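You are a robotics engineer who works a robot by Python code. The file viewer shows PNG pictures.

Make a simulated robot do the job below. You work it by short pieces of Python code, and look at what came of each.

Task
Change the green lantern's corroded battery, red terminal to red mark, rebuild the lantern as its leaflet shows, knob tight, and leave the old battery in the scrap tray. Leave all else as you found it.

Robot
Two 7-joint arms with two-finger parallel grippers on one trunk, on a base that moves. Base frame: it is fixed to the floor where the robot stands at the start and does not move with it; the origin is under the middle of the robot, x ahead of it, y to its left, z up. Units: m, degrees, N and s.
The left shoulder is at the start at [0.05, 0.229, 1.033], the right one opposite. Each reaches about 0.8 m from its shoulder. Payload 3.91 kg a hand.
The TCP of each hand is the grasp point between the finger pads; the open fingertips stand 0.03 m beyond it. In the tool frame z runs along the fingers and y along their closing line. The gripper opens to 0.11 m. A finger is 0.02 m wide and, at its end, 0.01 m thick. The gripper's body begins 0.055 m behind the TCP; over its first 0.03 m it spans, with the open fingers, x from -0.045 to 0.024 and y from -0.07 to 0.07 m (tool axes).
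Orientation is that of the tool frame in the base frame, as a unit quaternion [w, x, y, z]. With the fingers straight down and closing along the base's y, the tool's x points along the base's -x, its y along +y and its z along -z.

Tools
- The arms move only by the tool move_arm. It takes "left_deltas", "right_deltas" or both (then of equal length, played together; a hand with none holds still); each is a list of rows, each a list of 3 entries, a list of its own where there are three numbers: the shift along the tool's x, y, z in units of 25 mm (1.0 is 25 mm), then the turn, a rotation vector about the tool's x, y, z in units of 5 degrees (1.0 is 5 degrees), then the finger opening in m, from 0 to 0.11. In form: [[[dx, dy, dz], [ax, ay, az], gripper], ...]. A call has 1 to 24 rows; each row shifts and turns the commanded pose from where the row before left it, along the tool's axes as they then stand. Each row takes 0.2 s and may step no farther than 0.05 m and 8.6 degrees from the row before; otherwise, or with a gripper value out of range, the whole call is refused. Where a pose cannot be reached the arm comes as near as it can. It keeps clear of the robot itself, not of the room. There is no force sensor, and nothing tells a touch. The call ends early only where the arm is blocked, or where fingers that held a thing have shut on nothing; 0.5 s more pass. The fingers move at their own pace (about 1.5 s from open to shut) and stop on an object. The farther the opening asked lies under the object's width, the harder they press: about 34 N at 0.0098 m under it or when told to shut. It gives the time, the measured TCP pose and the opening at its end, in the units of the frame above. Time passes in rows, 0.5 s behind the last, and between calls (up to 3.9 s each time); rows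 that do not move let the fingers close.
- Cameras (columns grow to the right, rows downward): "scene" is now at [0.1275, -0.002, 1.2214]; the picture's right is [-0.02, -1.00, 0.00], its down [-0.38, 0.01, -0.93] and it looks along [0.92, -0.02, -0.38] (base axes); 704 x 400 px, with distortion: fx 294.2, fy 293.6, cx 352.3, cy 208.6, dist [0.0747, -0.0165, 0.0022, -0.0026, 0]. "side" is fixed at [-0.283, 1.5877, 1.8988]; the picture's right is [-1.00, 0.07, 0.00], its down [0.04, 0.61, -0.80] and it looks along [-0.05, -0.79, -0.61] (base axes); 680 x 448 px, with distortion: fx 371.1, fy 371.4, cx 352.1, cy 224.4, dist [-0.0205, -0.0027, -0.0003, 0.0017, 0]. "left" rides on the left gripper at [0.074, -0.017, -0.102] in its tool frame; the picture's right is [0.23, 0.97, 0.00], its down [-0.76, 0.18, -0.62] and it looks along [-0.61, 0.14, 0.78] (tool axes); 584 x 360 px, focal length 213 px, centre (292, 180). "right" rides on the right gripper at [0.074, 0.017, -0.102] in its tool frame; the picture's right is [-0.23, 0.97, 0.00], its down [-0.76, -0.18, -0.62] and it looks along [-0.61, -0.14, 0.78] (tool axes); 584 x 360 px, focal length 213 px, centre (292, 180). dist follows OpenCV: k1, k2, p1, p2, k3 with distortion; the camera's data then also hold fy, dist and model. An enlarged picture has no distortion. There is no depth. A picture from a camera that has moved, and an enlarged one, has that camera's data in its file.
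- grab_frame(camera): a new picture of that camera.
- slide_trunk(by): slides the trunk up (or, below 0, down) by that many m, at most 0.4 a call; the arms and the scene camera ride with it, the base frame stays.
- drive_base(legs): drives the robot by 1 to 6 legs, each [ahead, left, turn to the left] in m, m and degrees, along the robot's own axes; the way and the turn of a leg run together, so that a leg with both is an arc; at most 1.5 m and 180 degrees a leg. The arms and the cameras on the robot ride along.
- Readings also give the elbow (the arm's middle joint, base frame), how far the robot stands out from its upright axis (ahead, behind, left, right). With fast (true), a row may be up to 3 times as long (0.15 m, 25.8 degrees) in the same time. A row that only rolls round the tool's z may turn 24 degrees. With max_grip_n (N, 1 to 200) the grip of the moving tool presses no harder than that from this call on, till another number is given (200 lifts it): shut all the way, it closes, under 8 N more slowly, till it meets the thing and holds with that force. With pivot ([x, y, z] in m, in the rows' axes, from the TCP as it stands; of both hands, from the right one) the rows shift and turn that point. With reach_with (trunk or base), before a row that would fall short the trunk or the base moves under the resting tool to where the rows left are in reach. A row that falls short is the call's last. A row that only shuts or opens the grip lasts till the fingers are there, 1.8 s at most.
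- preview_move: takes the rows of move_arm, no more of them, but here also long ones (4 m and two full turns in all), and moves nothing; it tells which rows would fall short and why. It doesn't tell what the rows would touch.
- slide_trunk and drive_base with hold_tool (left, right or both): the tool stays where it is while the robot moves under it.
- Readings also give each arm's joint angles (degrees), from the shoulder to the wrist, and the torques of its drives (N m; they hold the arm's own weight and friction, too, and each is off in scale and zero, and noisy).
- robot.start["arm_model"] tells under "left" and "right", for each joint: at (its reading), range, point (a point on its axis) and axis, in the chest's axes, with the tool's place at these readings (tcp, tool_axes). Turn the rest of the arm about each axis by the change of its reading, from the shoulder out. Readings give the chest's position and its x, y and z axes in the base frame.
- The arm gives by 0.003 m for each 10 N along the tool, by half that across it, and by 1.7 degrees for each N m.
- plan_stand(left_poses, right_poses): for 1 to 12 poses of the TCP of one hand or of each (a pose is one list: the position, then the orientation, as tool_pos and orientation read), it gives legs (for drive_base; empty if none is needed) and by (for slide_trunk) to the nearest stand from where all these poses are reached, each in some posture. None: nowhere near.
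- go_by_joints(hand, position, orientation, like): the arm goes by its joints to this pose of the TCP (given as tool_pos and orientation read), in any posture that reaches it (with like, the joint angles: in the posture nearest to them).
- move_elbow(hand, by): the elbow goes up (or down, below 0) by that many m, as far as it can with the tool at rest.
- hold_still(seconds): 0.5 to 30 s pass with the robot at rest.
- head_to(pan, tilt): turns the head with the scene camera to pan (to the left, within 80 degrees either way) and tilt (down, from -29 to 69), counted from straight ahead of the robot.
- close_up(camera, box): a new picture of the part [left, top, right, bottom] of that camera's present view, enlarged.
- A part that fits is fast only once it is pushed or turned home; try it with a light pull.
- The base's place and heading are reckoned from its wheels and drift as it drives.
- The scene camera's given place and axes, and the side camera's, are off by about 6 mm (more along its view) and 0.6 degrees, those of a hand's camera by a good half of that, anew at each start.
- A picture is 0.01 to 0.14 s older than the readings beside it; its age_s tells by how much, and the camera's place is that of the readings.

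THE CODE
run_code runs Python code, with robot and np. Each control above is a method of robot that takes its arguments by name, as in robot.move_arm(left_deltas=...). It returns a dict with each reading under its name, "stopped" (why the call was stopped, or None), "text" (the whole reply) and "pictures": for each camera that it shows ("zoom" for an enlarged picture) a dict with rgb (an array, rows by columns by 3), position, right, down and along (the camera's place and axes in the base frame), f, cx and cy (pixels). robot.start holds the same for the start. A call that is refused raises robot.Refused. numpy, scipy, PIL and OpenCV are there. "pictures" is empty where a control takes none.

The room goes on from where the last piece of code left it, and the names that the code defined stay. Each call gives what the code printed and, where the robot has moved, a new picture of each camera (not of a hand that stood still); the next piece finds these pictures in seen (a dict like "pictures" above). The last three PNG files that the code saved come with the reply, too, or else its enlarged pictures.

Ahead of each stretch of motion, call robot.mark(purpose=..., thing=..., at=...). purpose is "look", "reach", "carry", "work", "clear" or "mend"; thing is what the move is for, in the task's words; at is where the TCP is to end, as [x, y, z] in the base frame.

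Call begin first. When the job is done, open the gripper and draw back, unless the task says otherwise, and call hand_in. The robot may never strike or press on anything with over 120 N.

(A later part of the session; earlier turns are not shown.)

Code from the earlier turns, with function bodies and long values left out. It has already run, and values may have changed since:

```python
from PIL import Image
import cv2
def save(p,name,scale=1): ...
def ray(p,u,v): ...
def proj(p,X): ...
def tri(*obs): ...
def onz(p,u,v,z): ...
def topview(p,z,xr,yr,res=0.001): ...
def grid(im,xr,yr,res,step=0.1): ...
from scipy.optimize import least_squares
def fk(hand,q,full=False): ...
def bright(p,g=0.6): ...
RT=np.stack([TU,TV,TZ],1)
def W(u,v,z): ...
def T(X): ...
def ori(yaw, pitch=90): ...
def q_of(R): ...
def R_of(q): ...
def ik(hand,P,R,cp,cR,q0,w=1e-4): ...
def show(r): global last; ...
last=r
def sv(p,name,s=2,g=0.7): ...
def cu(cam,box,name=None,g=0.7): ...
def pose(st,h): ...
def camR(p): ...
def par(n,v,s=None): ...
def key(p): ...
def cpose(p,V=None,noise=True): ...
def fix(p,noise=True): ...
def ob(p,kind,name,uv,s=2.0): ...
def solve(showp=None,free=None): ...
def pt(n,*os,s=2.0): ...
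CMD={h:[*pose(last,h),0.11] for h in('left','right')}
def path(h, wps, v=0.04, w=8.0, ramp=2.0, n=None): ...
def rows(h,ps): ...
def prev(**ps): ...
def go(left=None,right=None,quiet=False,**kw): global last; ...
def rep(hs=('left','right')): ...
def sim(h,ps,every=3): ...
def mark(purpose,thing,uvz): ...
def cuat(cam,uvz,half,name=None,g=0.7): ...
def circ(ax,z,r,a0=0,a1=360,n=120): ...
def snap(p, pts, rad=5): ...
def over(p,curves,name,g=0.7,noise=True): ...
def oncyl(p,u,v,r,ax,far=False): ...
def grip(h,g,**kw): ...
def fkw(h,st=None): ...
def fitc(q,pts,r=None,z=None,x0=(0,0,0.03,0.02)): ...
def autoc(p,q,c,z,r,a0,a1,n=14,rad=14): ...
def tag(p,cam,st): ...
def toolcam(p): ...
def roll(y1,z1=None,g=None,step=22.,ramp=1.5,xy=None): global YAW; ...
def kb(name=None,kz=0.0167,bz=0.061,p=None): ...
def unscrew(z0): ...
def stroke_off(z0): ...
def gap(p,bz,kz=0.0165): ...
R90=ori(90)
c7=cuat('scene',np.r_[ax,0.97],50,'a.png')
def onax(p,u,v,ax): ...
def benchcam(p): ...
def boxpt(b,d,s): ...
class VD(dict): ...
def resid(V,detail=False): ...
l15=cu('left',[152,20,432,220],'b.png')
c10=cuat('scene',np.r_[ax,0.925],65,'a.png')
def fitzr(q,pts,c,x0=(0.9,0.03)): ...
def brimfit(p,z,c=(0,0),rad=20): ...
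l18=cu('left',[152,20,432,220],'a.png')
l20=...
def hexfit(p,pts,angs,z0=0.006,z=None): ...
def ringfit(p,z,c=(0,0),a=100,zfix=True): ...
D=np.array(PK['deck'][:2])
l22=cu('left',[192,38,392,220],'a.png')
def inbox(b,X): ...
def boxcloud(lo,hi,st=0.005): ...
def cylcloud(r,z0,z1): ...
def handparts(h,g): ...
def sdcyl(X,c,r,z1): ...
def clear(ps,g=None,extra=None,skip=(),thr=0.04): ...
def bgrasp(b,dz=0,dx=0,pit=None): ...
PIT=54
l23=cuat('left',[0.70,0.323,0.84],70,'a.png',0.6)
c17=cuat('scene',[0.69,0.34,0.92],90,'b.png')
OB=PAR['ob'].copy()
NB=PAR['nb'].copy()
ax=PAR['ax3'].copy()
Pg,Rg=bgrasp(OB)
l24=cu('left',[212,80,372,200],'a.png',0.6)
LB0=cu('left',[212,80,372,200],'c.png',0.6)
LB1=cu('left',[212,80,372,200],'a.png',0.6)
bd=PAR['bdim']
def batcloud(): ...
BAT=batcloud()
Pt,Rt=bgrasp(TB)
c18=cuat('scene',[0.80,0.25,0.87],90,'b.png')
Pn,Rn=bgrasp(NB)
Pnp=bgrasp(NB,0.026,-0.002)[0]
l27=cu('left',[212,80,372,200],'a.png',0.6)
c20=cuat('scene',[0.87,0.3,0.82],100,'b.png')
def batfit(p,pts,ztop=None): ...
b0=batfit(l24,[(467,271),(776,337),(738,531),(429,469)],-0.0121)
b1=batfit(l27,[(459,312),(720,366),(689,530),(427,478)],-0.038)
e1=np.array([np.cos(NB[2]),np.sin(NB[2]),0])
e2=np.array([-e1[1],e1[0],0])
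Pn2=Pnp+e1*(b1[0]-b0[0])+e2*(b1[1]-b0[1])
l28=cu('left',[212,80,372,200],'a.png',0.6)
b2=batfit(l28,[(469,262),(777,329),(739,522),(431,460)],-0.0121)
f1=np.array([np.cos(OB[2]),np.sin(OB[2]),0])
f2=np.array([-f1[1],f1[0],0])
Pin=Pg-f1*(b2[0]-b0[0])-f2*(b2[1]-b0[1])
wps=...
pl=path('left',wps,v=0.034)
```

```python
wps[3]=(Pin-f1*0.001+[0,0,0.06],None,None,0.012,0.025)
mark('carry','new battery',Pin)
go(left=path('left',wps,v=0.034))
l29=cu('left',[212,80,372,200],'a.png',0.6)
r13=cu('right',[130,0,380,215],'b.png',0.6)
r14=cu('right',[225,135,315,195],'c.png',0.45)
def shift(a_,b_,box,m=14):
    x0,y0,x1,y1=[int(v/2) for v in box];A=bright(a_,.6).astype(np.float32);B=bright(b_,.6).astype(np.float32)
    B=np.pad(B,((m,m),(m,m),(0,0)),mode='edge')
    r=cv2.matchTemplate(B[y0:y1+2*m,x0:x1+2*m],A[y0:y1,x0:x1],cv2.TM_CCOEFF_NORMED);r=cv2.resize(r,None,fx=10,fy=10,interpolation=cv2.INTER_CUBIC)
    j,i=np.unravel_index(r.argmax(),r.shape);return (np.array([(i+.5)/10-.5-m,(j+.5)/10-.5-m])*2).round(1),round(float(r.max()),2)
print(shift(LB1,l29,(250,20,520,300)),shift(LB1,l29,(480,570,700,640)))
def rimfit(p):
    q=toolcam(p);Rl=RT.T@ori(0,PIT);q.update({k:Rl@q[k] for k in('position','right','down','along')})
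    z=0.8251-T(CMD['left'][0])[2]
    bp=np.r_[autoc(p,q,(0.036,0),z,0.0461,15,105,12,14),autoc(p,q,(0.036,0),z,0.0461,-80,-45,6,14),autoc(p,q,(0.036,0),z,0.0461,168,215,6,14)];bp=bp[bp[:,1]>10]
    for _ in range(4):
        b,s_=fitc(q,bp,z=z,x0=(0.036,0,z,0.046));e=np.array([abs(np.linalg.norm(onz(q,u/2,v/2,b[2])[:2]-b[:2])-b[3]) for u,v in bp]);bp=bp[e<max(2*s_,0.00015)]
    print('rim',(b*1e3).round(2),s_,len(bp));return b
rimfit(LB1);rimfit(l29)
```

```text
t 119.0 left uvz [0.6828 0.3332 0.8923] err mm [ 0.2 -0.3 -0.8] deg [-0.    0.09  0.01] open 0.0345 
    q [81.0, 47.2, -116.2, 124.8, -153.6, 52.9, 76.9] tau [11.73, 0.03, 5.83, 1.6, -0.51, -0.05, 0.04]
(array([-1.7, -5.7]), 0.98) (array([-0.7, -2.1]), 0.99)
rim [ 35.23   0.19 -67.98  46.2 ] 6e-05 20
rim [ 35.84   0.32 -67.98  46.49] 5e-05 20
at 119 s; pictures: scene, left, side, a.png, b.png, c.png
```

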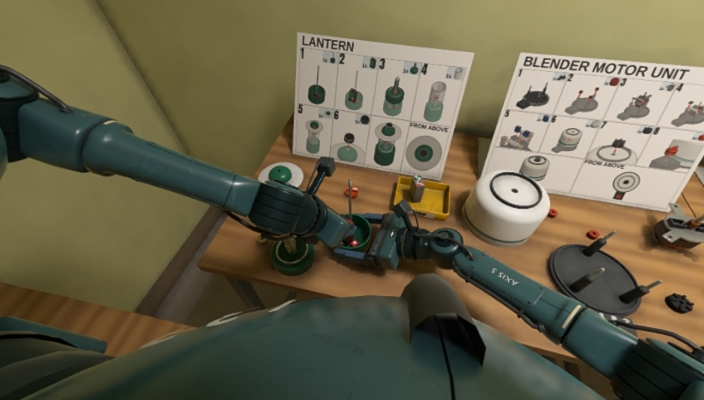

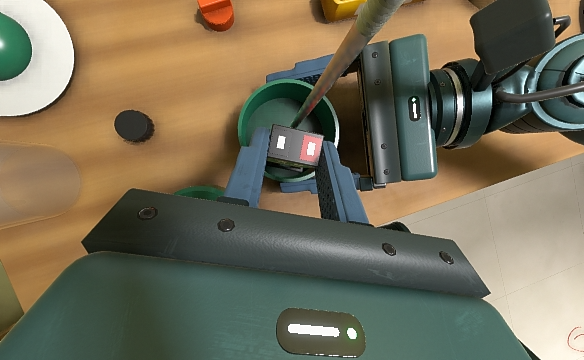

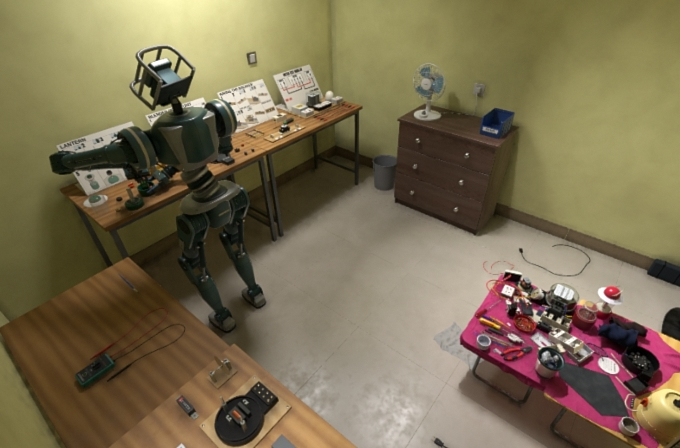

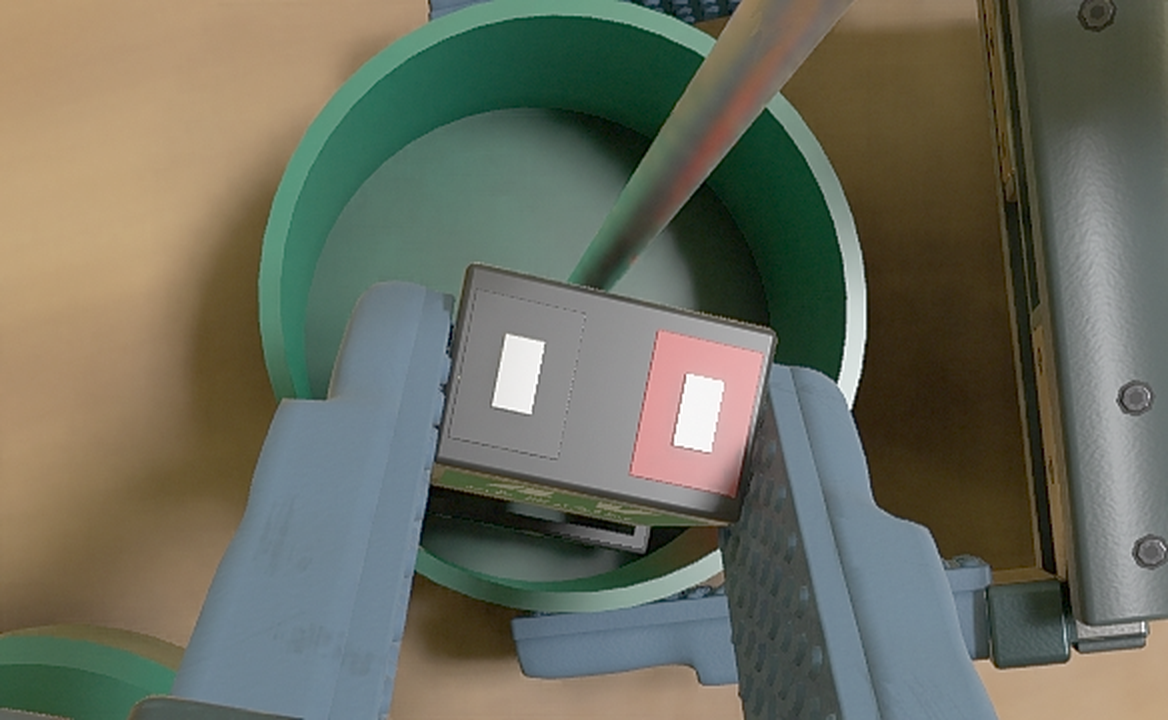

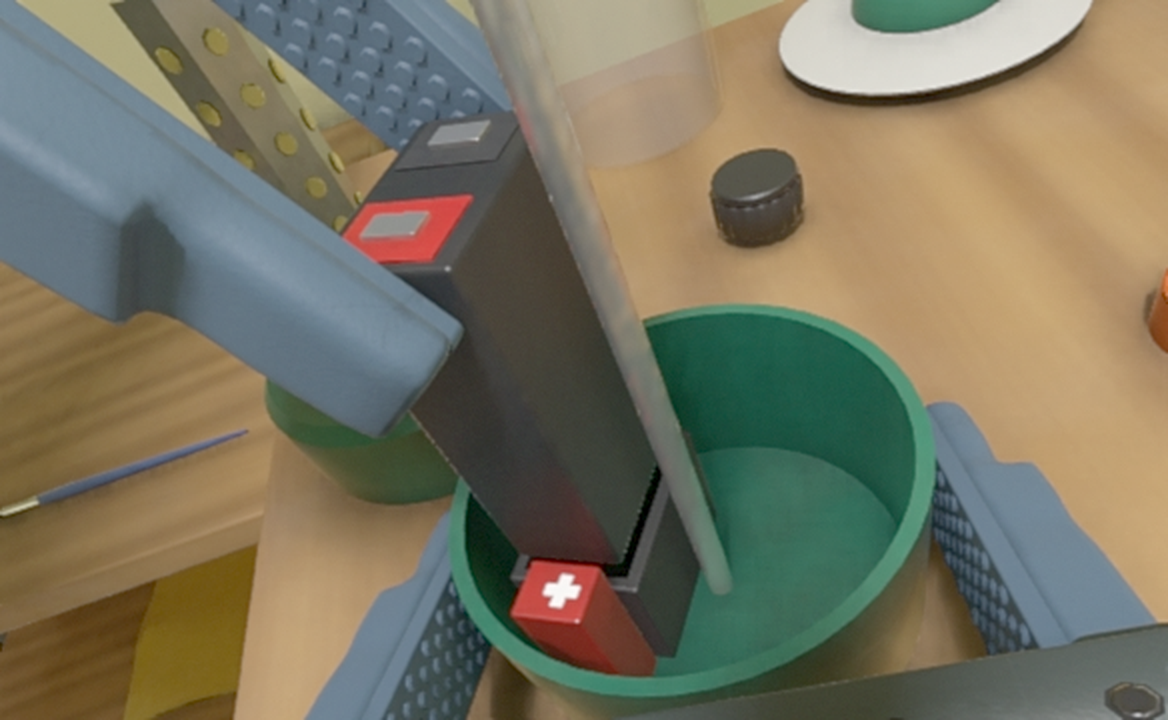

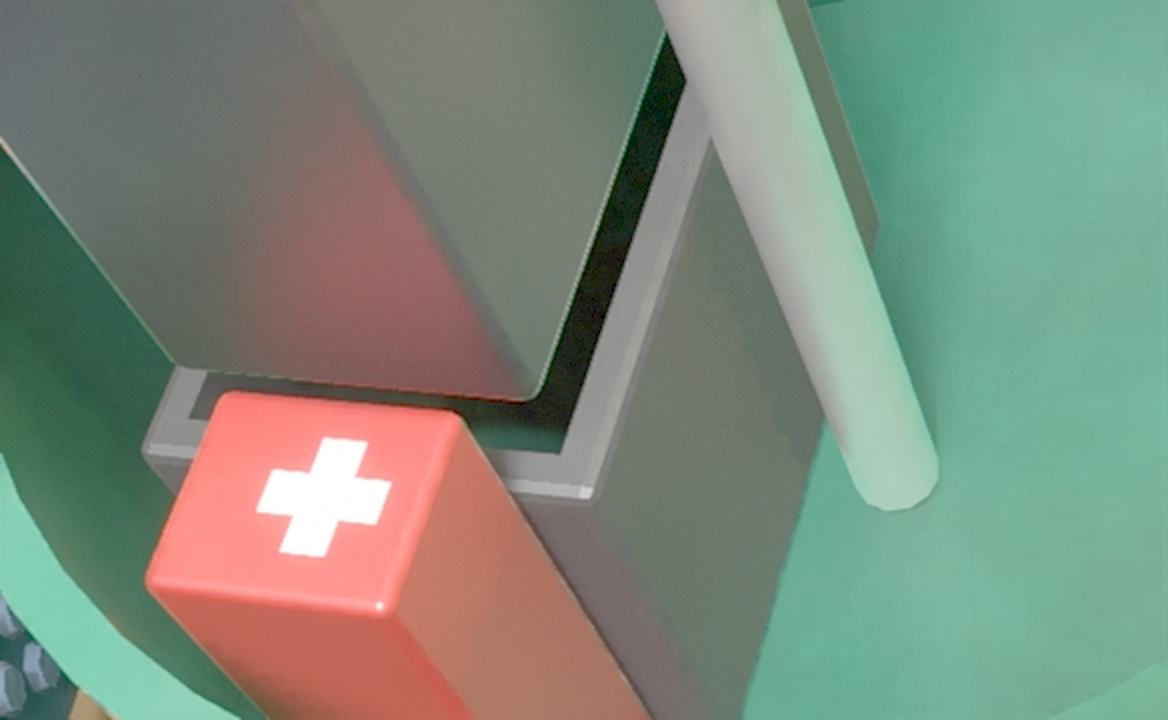

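```python
sv_=CMD['left'][0].copy();CMD['left'][0]=W(*Pg);rb0=rimfit(l24);CMD['left'][0]=sv_+W(0,0,-0.0014);rb=rimfit(l29);CMD['left'][0]=sv_
print('needed shift',((rb[:2]-b2[:2])-(rb0[:2]-b0[:2]))*1e3)
q=benchcam(r14)
print('pocket',[inbox(OB,onz(q,u/2,v/2,0.8137)) for u,v in[(561,452),(189,418)]])
for z in (0.818,0.8185,0.819): print('bat',[inbox(OB,onz(q,u/2,v/2,z)) for u,v in[(537,402),(170,363)]])
Image.new('RGB',(8,8)).save('a.png')
```

```text
rim [ 35.74  -0.34 -31.98  46.24] 4e-05 16
rim [ 35.58   0.45 -66.58  46.16] 5e-05 20
needed shift [-1.1454  0.8025]
pocket [array([ 0.0112, -0.0184,  0.8137]), array([-0.0119, -0.0184,  0.8137])]
bat [array([ 0.0111, -0.018 ,  0.818 ]), array([-0.0113, -0.0175,  0.818 ])]
bat [array([ 0.0114, -0.0183,  0.8185]), array([-0.011 , -0.0178,  0.8185])]
bat [array([ 0.0117, -0.0186,  0.819 ]), array([-0.0106, -0.0181,  0.819 ])]
at 119 s; pictures: a.png
```

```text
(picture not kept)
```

```python
Pin=Pin-f1*0.0009+f2*0.0007
mark('work','new battery',Pin)
go(left=[(W(*(Pin+[0,0,dz])),Rg,0.0) for dz in (0.035,0.033,0.030,0.026,0.023)])
r15=cu('right',[225,135,315,195],'c.png',0.45)
l30=cu('left',[212,80,372,200],'a.png',0.6)
ez=T(pose(last,'left')[0])[2]-(Pin[2]+0.023);print(ez,shift(l29,l30,(480,290,760,480)))
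if ez<0.002 and last['left_joint torques'][0]>9.5 and np.abs(shift(l29,l30,(480,290,760,480))[0]).max()<4:
    go(left=[(W(*(Pin+[0,0,dz])),Rg,0.0) for dz in (0.018,0.010,0.004,0.0,-0.0015,-0.002)])
    l31=cu('left',[212,80,372,200],'a.png',0.6);r16=cu('right',[130,0,380,215],'b.png',0.6);rep(['right'])
```

```text
t 120.4 left uvz [0.6821 0.3344 0.8788] err mm [-0.2 -0.1 -1.3] deg [-0.    0.09  0.01] open 0.0343 
    q [79.0, 47.1, -116.3, 123.4, -155.6, 52.0, 77.2] tau [11.41, 0.09, 5.88, 1.42, -0.63, -0.04, 0.06]
-0.001282923436023209 (array([ 0.1, -0.1]), 0.98)
t 121.7 left uvz [0.6815 0.3344 0.8581] err mm [-0.7 -0.1  3. ] deg [-0.1  -0.07 -0.06] open 0.0343 
    q [75.7, 45.8, -117.1, 120.4, -159.8, 50.4, 79.1] tau [10.07, 0.15, 4.83, 1.07, -0.38, 0.05, 0.09]
t 121.7 right uvz [0.7113 0.3    0.8137] err mm [-1.  -0.2 -0.5] deg [-0.06  0.22  0.03] open 0.0911 
    q [37.5, 17.7, -72.7, 71.8, -59.3, 26.9, -86.5] tau [11.41, -3.1, 4.47, 5.32, 0.52, 0.22, -0.12]
at 122 s; pictures: scene, left, side, c.png, a.png, b.png
```

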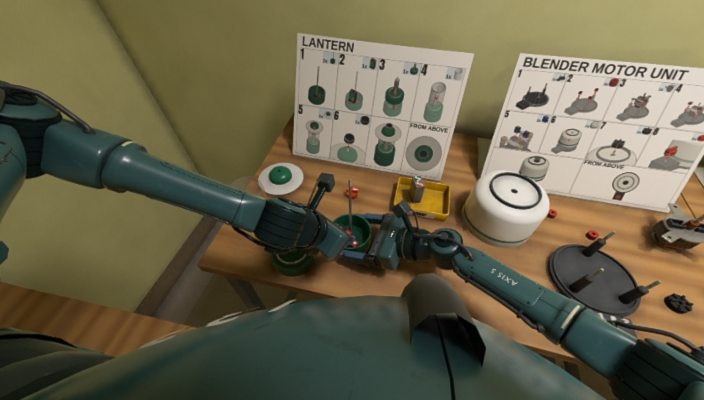

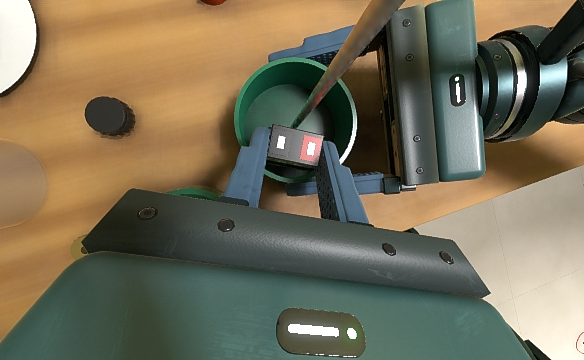

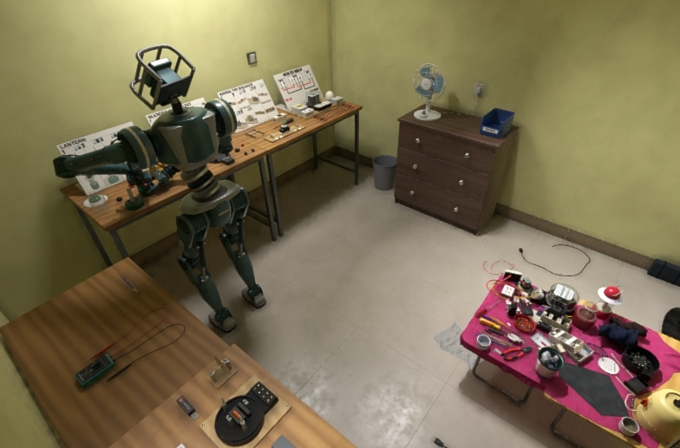

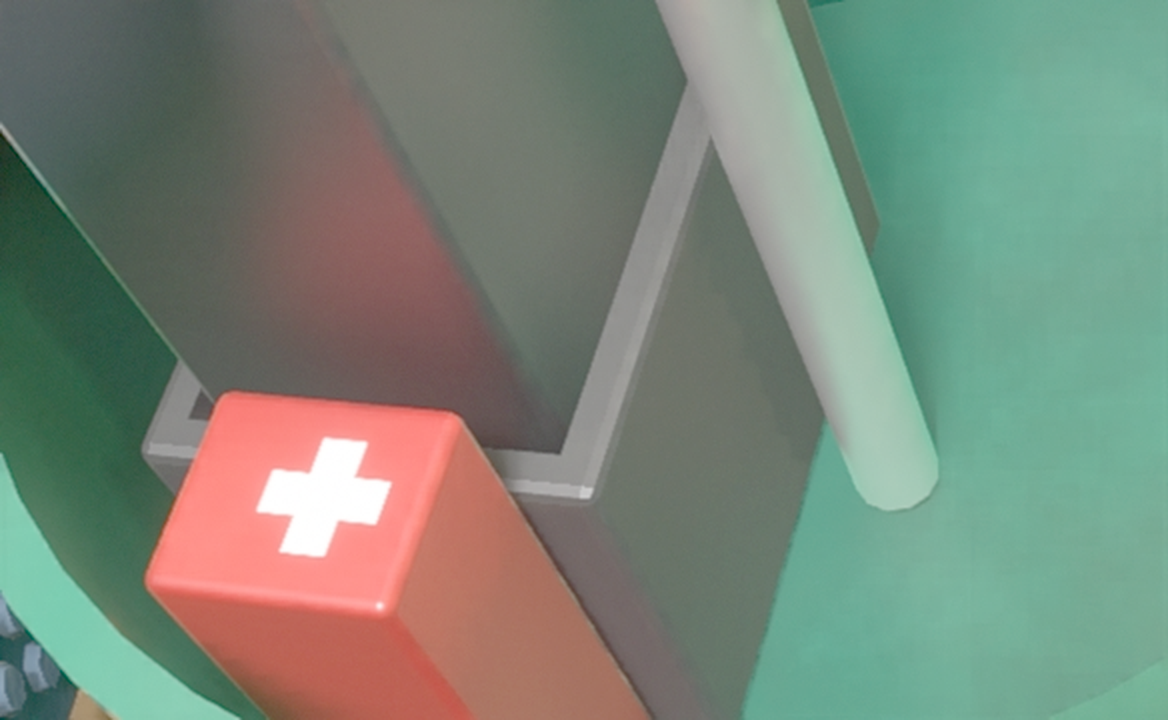

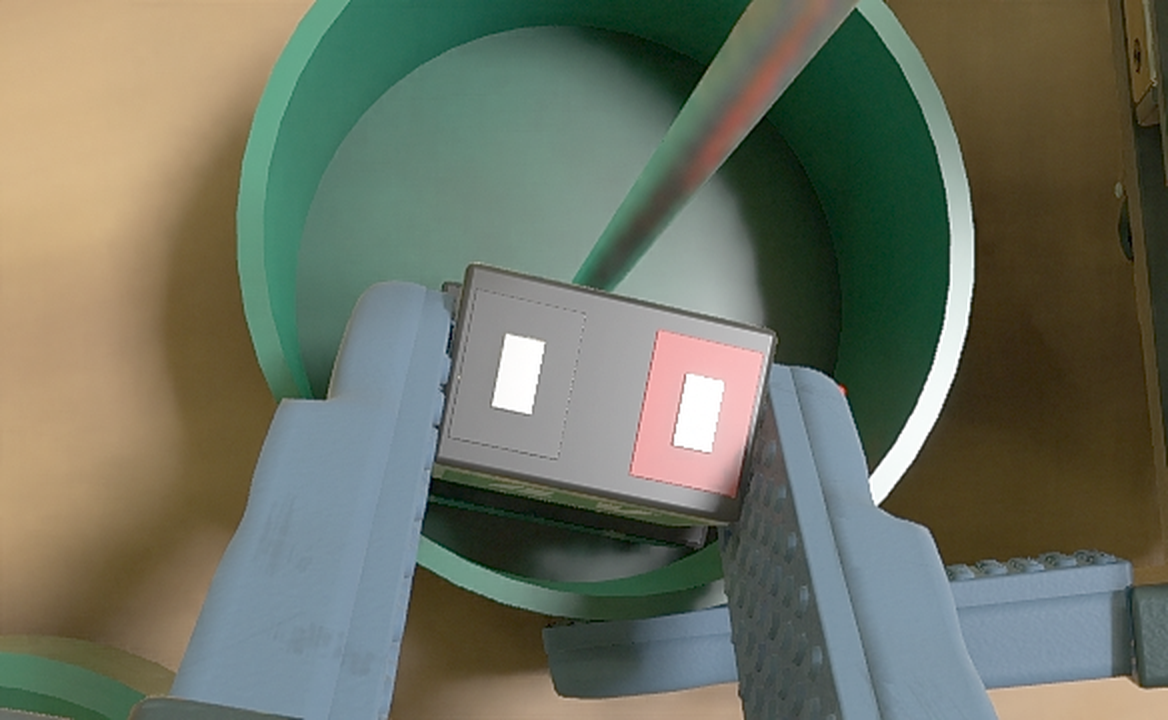

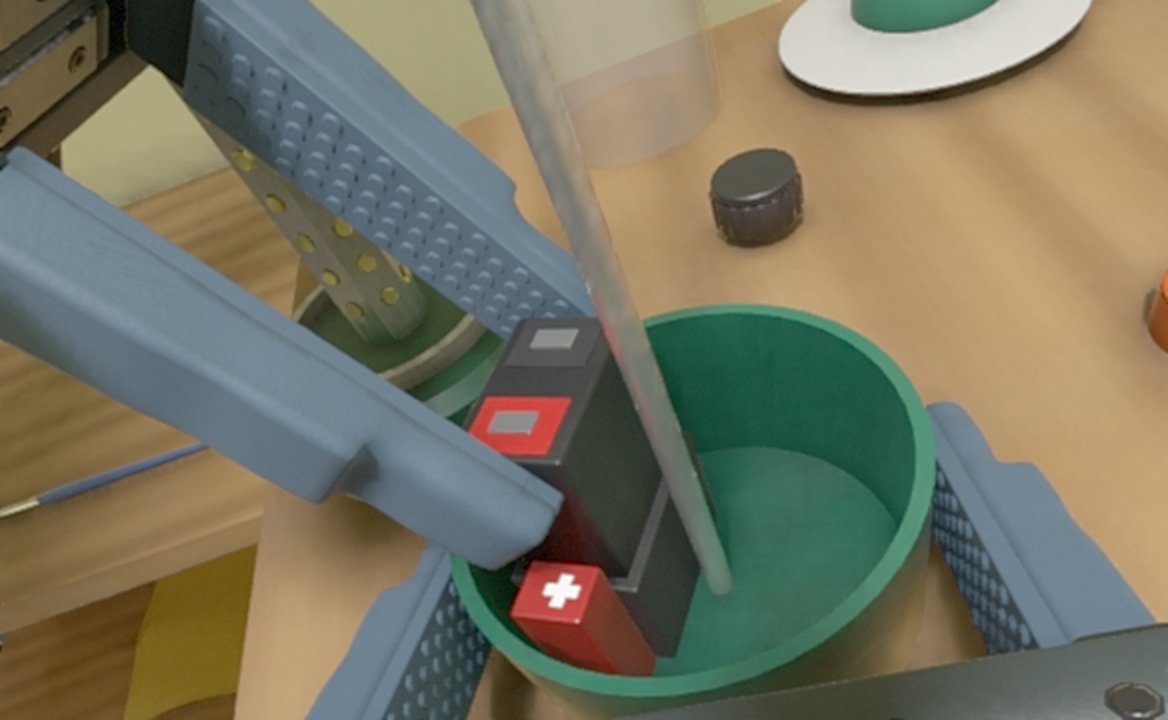

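```python
def rimz(p,zc):
    sv_=CMD['left'][0].copy();CMD['left'][0]=W(0,0,zc);b=rimfit(p);CMD['left'][0]=sv_
    print('   height vs old seat mm',round((0.04624/b[3]-1)*158,2))
rimz(LB0,Pg[2]);rimz(l31,Pg[2])
go(left=[(W(*(Pin+[0,0,dz])),Rg,0.0) for dz in (-0.004,-0.0055,-0.0055)])
l32=cu('left',[212,80,372,200],'a.png',0.6);r17=cu('right',[130,0,380,215],'b.png',0.6);rimz(l32,Pg[2]);print(shift(r16,r17,(480,320,600,460)),shift(l31,l32,(480,290,760,480)))
```

```text
rim [ 35.77  -0.44 -31.98  46.23] 4e-05 16
   height vs old seat mm 0.04
rim [ 36.06   0.49 -31.98  45.08] 0.00025 15
   height vs old seat mm 4.08
t 122.5 left uvz [0.6813 0.3343 0.858 ] err mm [-0.9 -0.2  6.4] deg [ 0.03 -0.17 -0.01] open 0.0343 
    q [75.5, 45.8, -117.0, 120.4, -160.1, 50.5, 79.2] tau [6.86, -0.05, 2.62, -0.03, 0.12, -0.11, 0.11]
rim [ 36.04   0.58 -31.98  45.06] 0.00025 16
   height vs old seat mm 4.14
(array([-0.7,  0.9]), 1.0) (array([-0.1, -0.1]), 1.0)
at 123 s; pictures: scene, side, a.png, b.png
```

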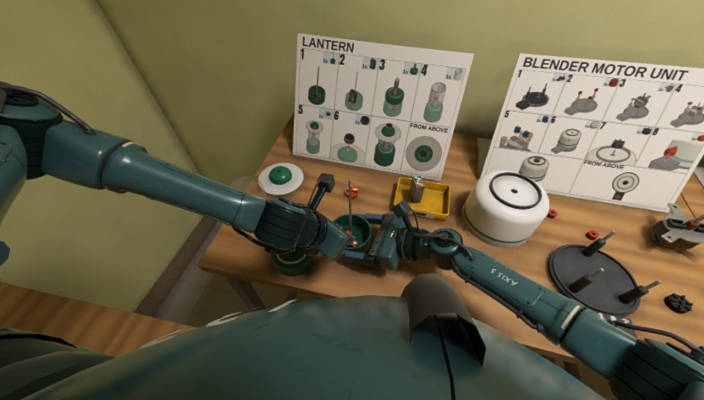

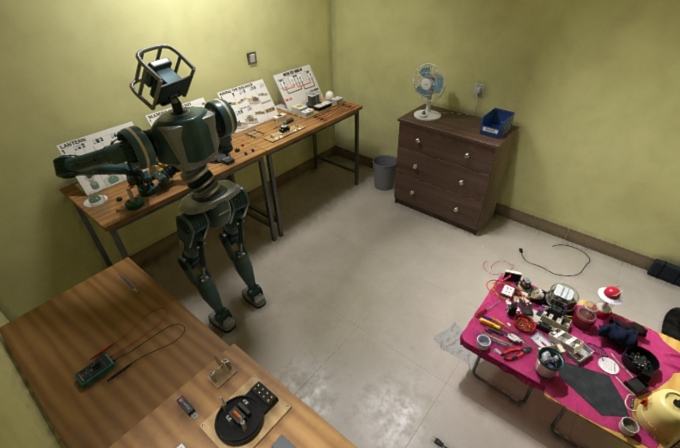

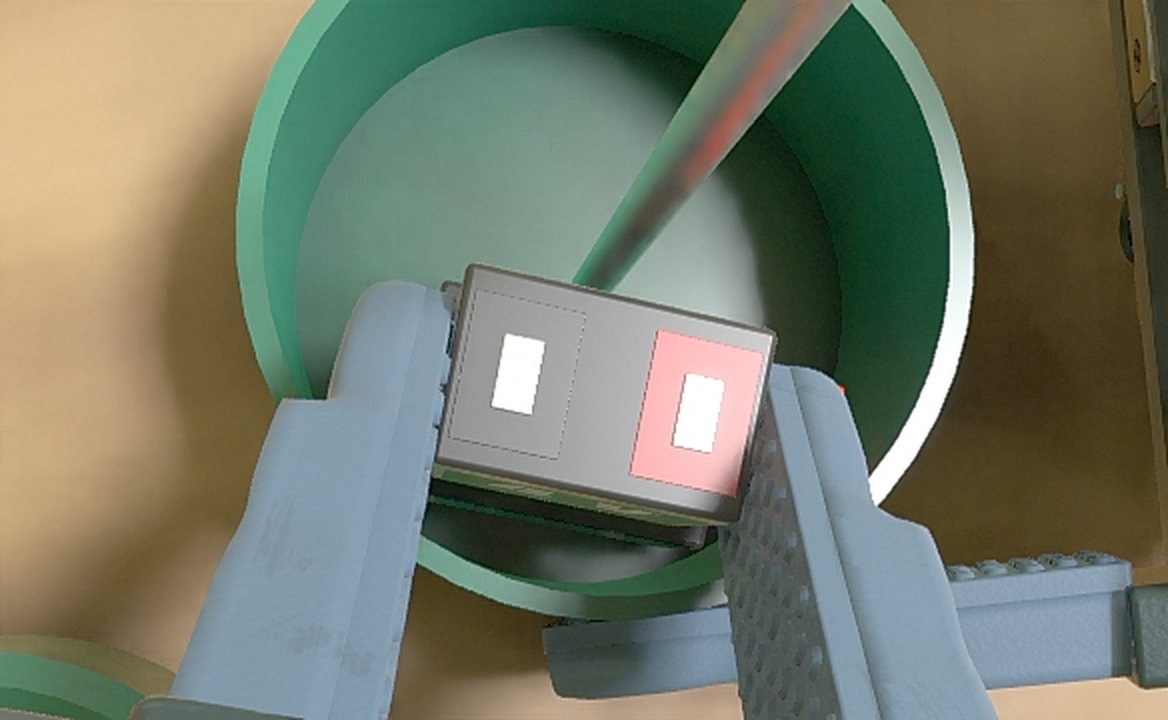

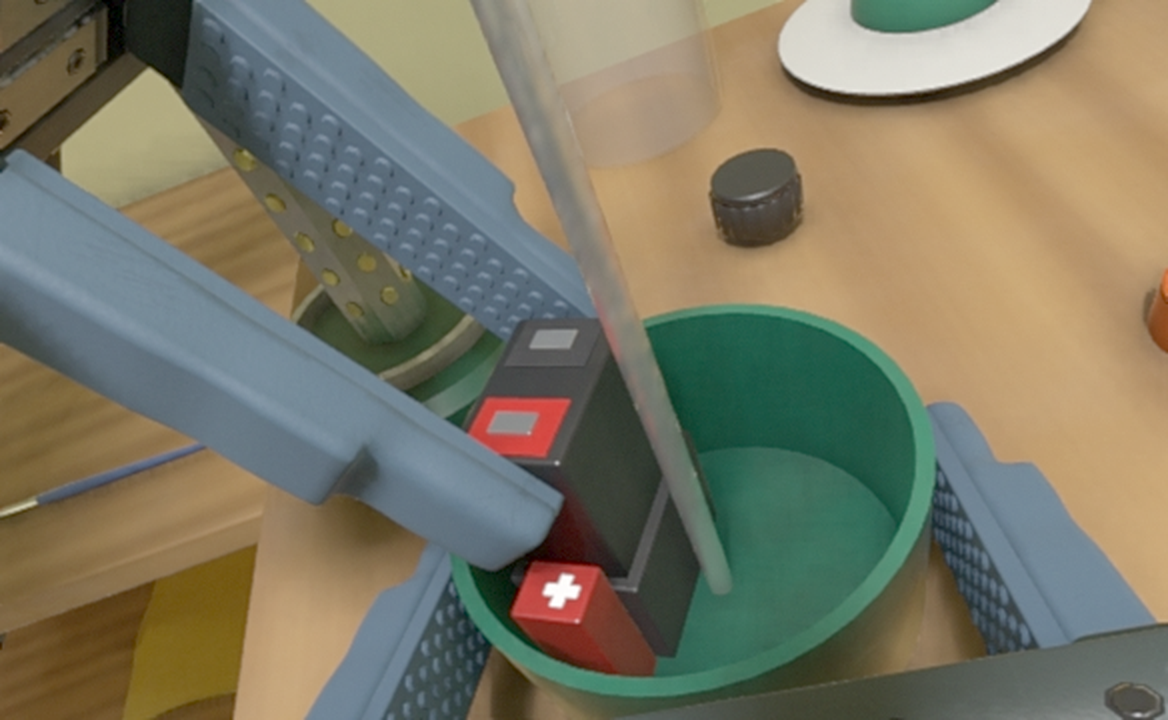

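```python
mark('clear','new battery',Pin+[0,0,0.05])
go(left=[(W(*(Pin+[0,0,0.0])),Rg,0.0),(W(*(Pin+[0,0,0.0005])),Rg,0.045),(W(*(Pin+[0,0,0.0005])),Rg,0.045)])
r18=cu('right',[185,85,375,215],'c.png',0.6)
Dg=D+[-0.0002,-0.0016]
wps=[(Pin-f1*0.004+[0,0,0.05],None,None,0.02,0.02),(np.array([0.652,0.385,0.985]),ori(30,74),None,0.04),(np.r_[Dg,0.96],R90,0.042,0.015),(np.r_[Dg,0.897],None,None,0,0.018)]
pl=path('left',wps);clear(pl,g=0.042)
mark('reach','LED deck',np.r_[Dg,0.897])
go(left=pl)
l33=cu('left',[192,38,392,220],'a.png')
c21=cuat('scene',[0.705,0.316,0.825],50,'b.png',0.55)
r18=cu('right',[185,85,375,215],'c.png',0.6)
```

```text
t 123.4 left uvz [0.6829 0.3349 0.8571] err mm [ 0.7  0.4 -0.5] deg [-0.13  0.18 -0.04] open 0.0453 
    q [75.8, 45.9, -116.8, 120.4, -159.2, 50.3, 78.7] tau [11.36, 0.57, 5.26, 1.7, -0.51, -0.06, 0.03]
{('tower', 'fing'): (0.009, 23), ('tower', 'body'): (0.01, 0), ('right', 'fing'): (0.011, 0), ('rod', 'cam'): (0.019, 0), ('rod', 'fing'): (0.02, 0), ('tower', 'box'): (0.03, 0), ('rod', 'stalk'): (0.036, 0)}
t 128.5 left uvz [0.6458 0.4267 0.8955] err mm [-2.   0.3 -1.5] deg [-0.06  0.15  0.05] open 0.0425 
    q [75.8, 54.9, -98.2, 117.4, -106.6, 76.4, 156.3] tau [10.94, 0.79, 5.72, 1.01, -0.07, -0.01, 0.02]
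at 129 s; pictures: scene, left, side, a.png, b.png, c.png
```

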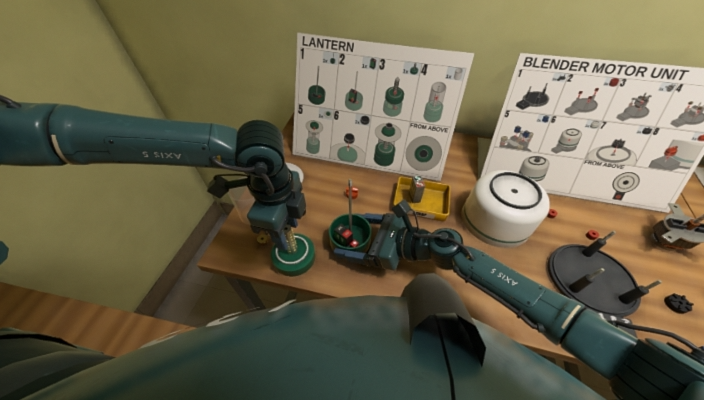

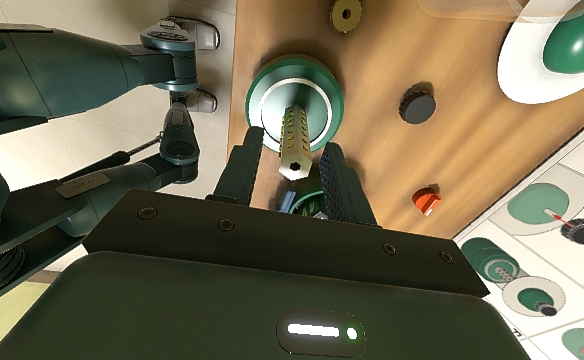

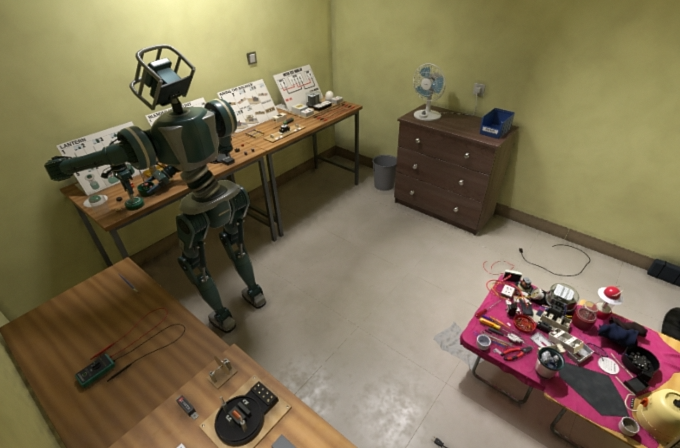

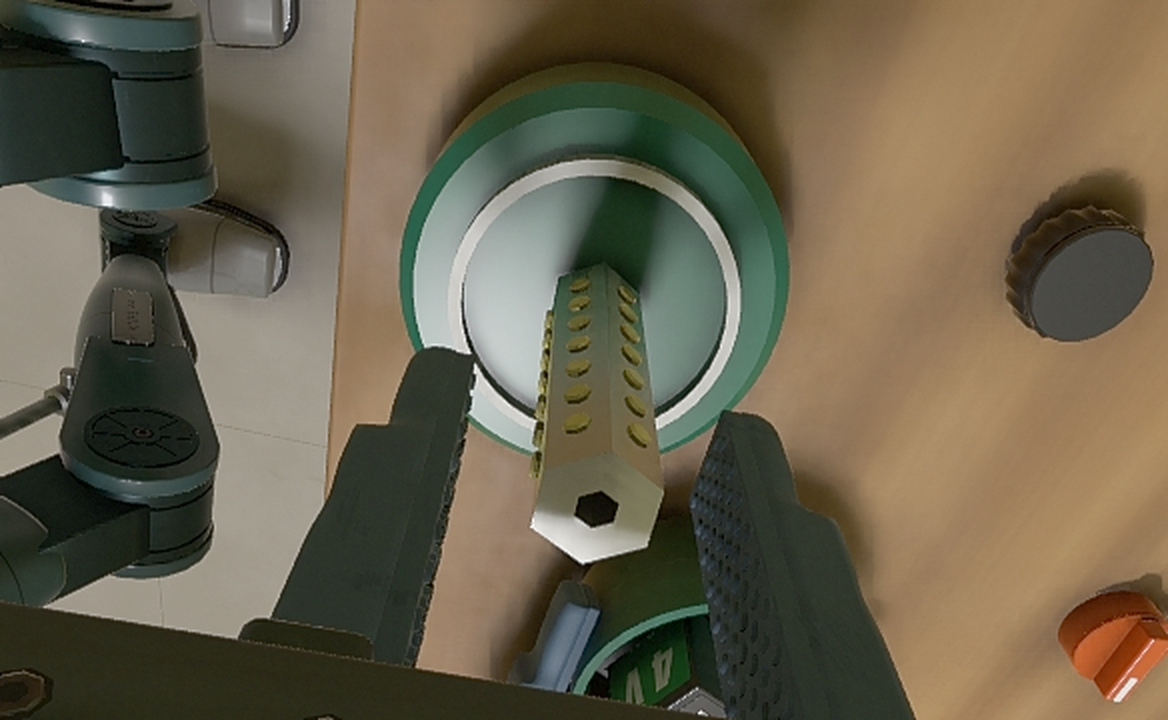

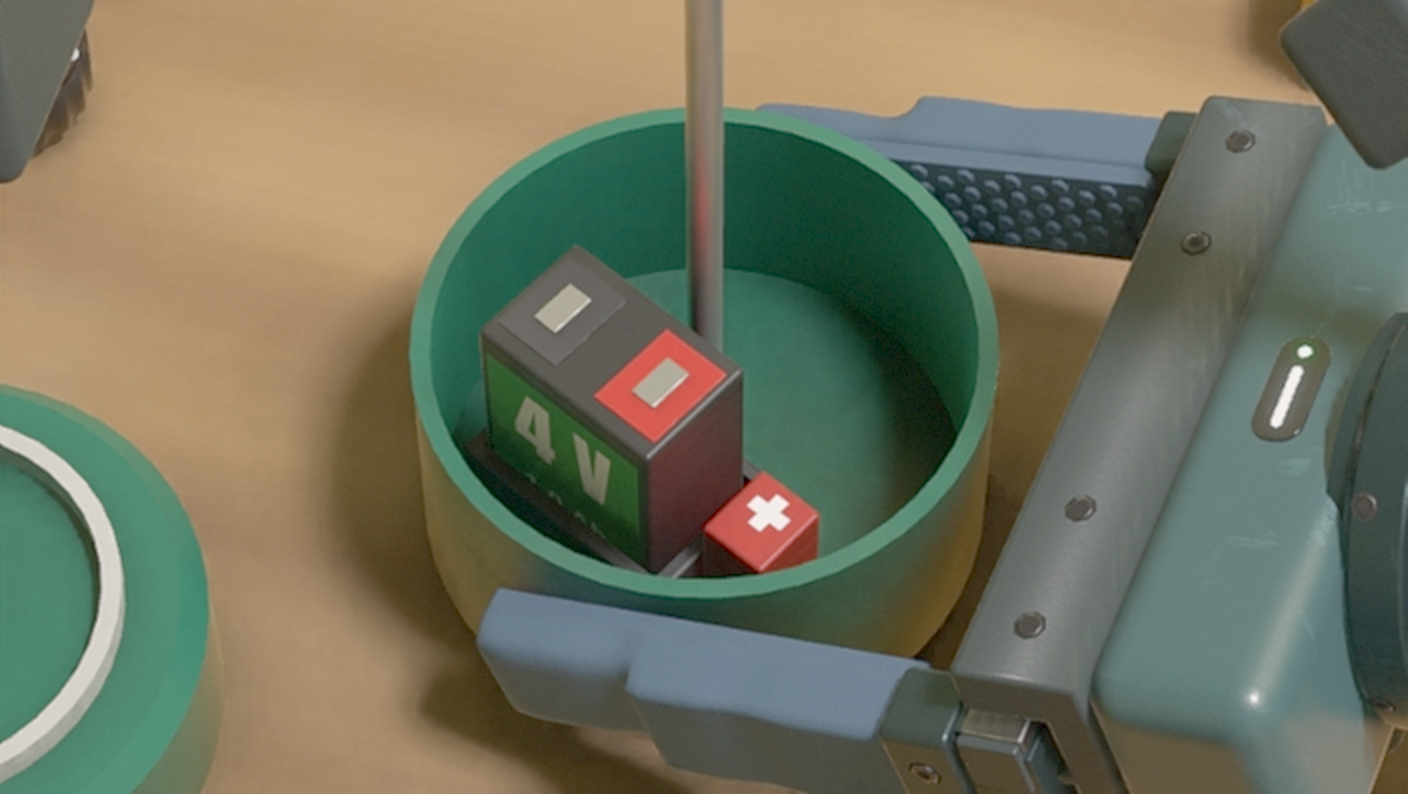

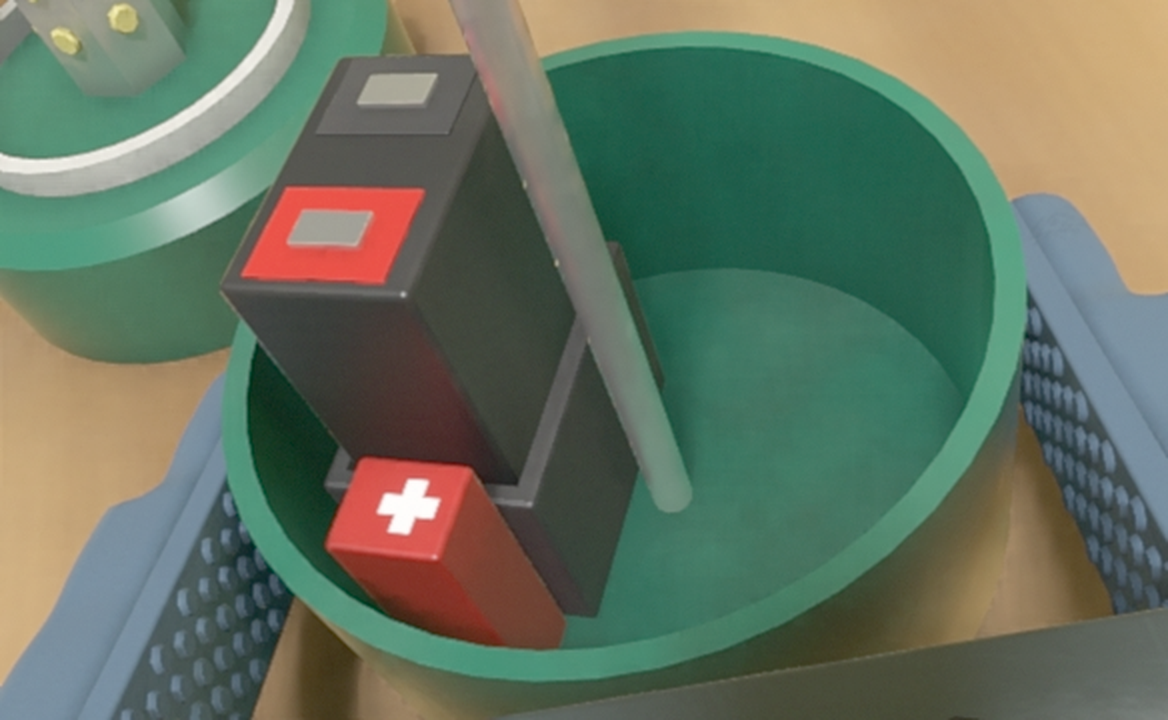

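```python
grip('left',0.0,max_grip_n=28)
l34=cu('left',[192,38,392,220],'a.png')
print('in-hand change',shift(l22,l34,(555,480,625,550)),shift(l22,l34,(430,130,740,260)))
def mid(p,a_,b_):
    q=fix(p);o,d1=ray(q,a_[0]/2,a_[1]/2);d2=ray(q,b_[0]/2,b_[1]/2)[1];d=d1+d2;return T(o),T(d/np.linalg.norm(d))
for n,p,a_,b_ in [('r18',r18,(451,0),(521,0)),('r18',r18,(654,500),(692,488)),('c21',c21,(685,0),(723,0)),('c21',c21,(686,260),(722,260)),('c20',c20,(547,400),(571,400)),('c18',c18,(391,310),(418,310)),('c17',c17,(804,180),(830,180)),('c10',c10,(685,200),(722,200)),('c7',c7,(680,360),(728,360)),
   ('l23',l23,(695,0),(809,0)),('l24',l24,(749,0),(862,0)),('LB1',LB1,(745,0),(858,0)),('l29',l29,(738,0),(857,0)),('l31',l31,(745,0),(858,0)),('l20',l20,(556,680),(601,680)),('l18',l18,(566,660),(608,660)),('l15',l15,(565,540),(602,540))]:
    o,d=mid(p,a_,b_);o=o-np.r_[ax,0];t=-(o[:2]@d[:2])/(d[:2]@d[:2]);X=o+t*d;print(n,'offset mm',(X[:2]*1e3).round(2),'z',X[2].round(3),'view az',np.degrees(np.arctan2(d[1],d[0])).round())
for n,p,uv in [('c7',c7,(703.5,325)),('c10',c10,(703.5,165)),('c17',c17,(816.5,157)),('c18',c18,(404,291)),('c20',c20,(559.5,378))]: print(n,onz(benchcam(p),uv[0]/2,uv[1]/2,0.9855))
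print(ax);c22=cuat('scene',np.r_[ax,0.97],50,'b.png')
```

```text
t 129.7 left uvz [0.6459 0.4267 0.8956] err mm [-1.9  0.3 -1.4] deg [-0.1   0.05  0.05] open 0.0195 
    q [75.8, 54.9, -98.2, 117.4, -106.7, 76.4, 156.4] tau [11.12, 1.1, 5.65, 0.9, 0.0, 0.06, 0.02]
in-hand change (array([ 1.9, -7.7]), 0.99) (array([ 1.7, -7.7]), 1.0)
r18 offset mm [-0.24 -0.01] z 0.865 view az 92.0
r18 offset mm [-0.25 -0.01] z 0.784 view az 92.0
c21 offset mm [-0.01  0.06] z 0.912 view az 13.0
c21 offset mm [-0.04  0.16] z 0.848 view az 13.0
c20 offset mm [ 0.01 -0.03] z 0.977 view az 13.0
c18 offset mm [-0.01  0.02] z 0.98 view az 13.0
c17 offset mm [ 0.11 -0.46] z 0.978 view az 13.0
c10 offset mm [ 0. -0.] z 0.978 view az 13.0
c7 offset mm [ 0.02 -0.07] z 0.98 view az 13.0
l23 offset mm [-0.15 -0.11] z 0.902 view az -52.0
l24 offset mm [0.55 0.4 ] z 0.904 view az -54.0
LB1 offset mm [0.07 0.05] z 0.941 view az -54.0
l29 offset mm [-0.24 -0.18] z 0.938 view az -54.0
l31 offset mm [-0.19 -0.14] z 0.9 view az -54.0
l20 offset mm [-0.37 -0.08] z 0.973 view az -78.0
l18 offset mm [-0.13 -0.03] z 0.976 view az -76.0
l15 offset mm [0.01 0.  ] z 0.979 view az -77.0
c7 [0.715  0.3166 0.9855]
c10 [0.7147 0.3165 0.9855]
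c17 [0.714  0.316  0.9855]
c18 [0.7143 0.3166 0.9855]
c20 [0.714  0.3162 0.9855]
[0.714  0.3164]
at 130 s; pictures: scene, left, side, a.png, b.png
```

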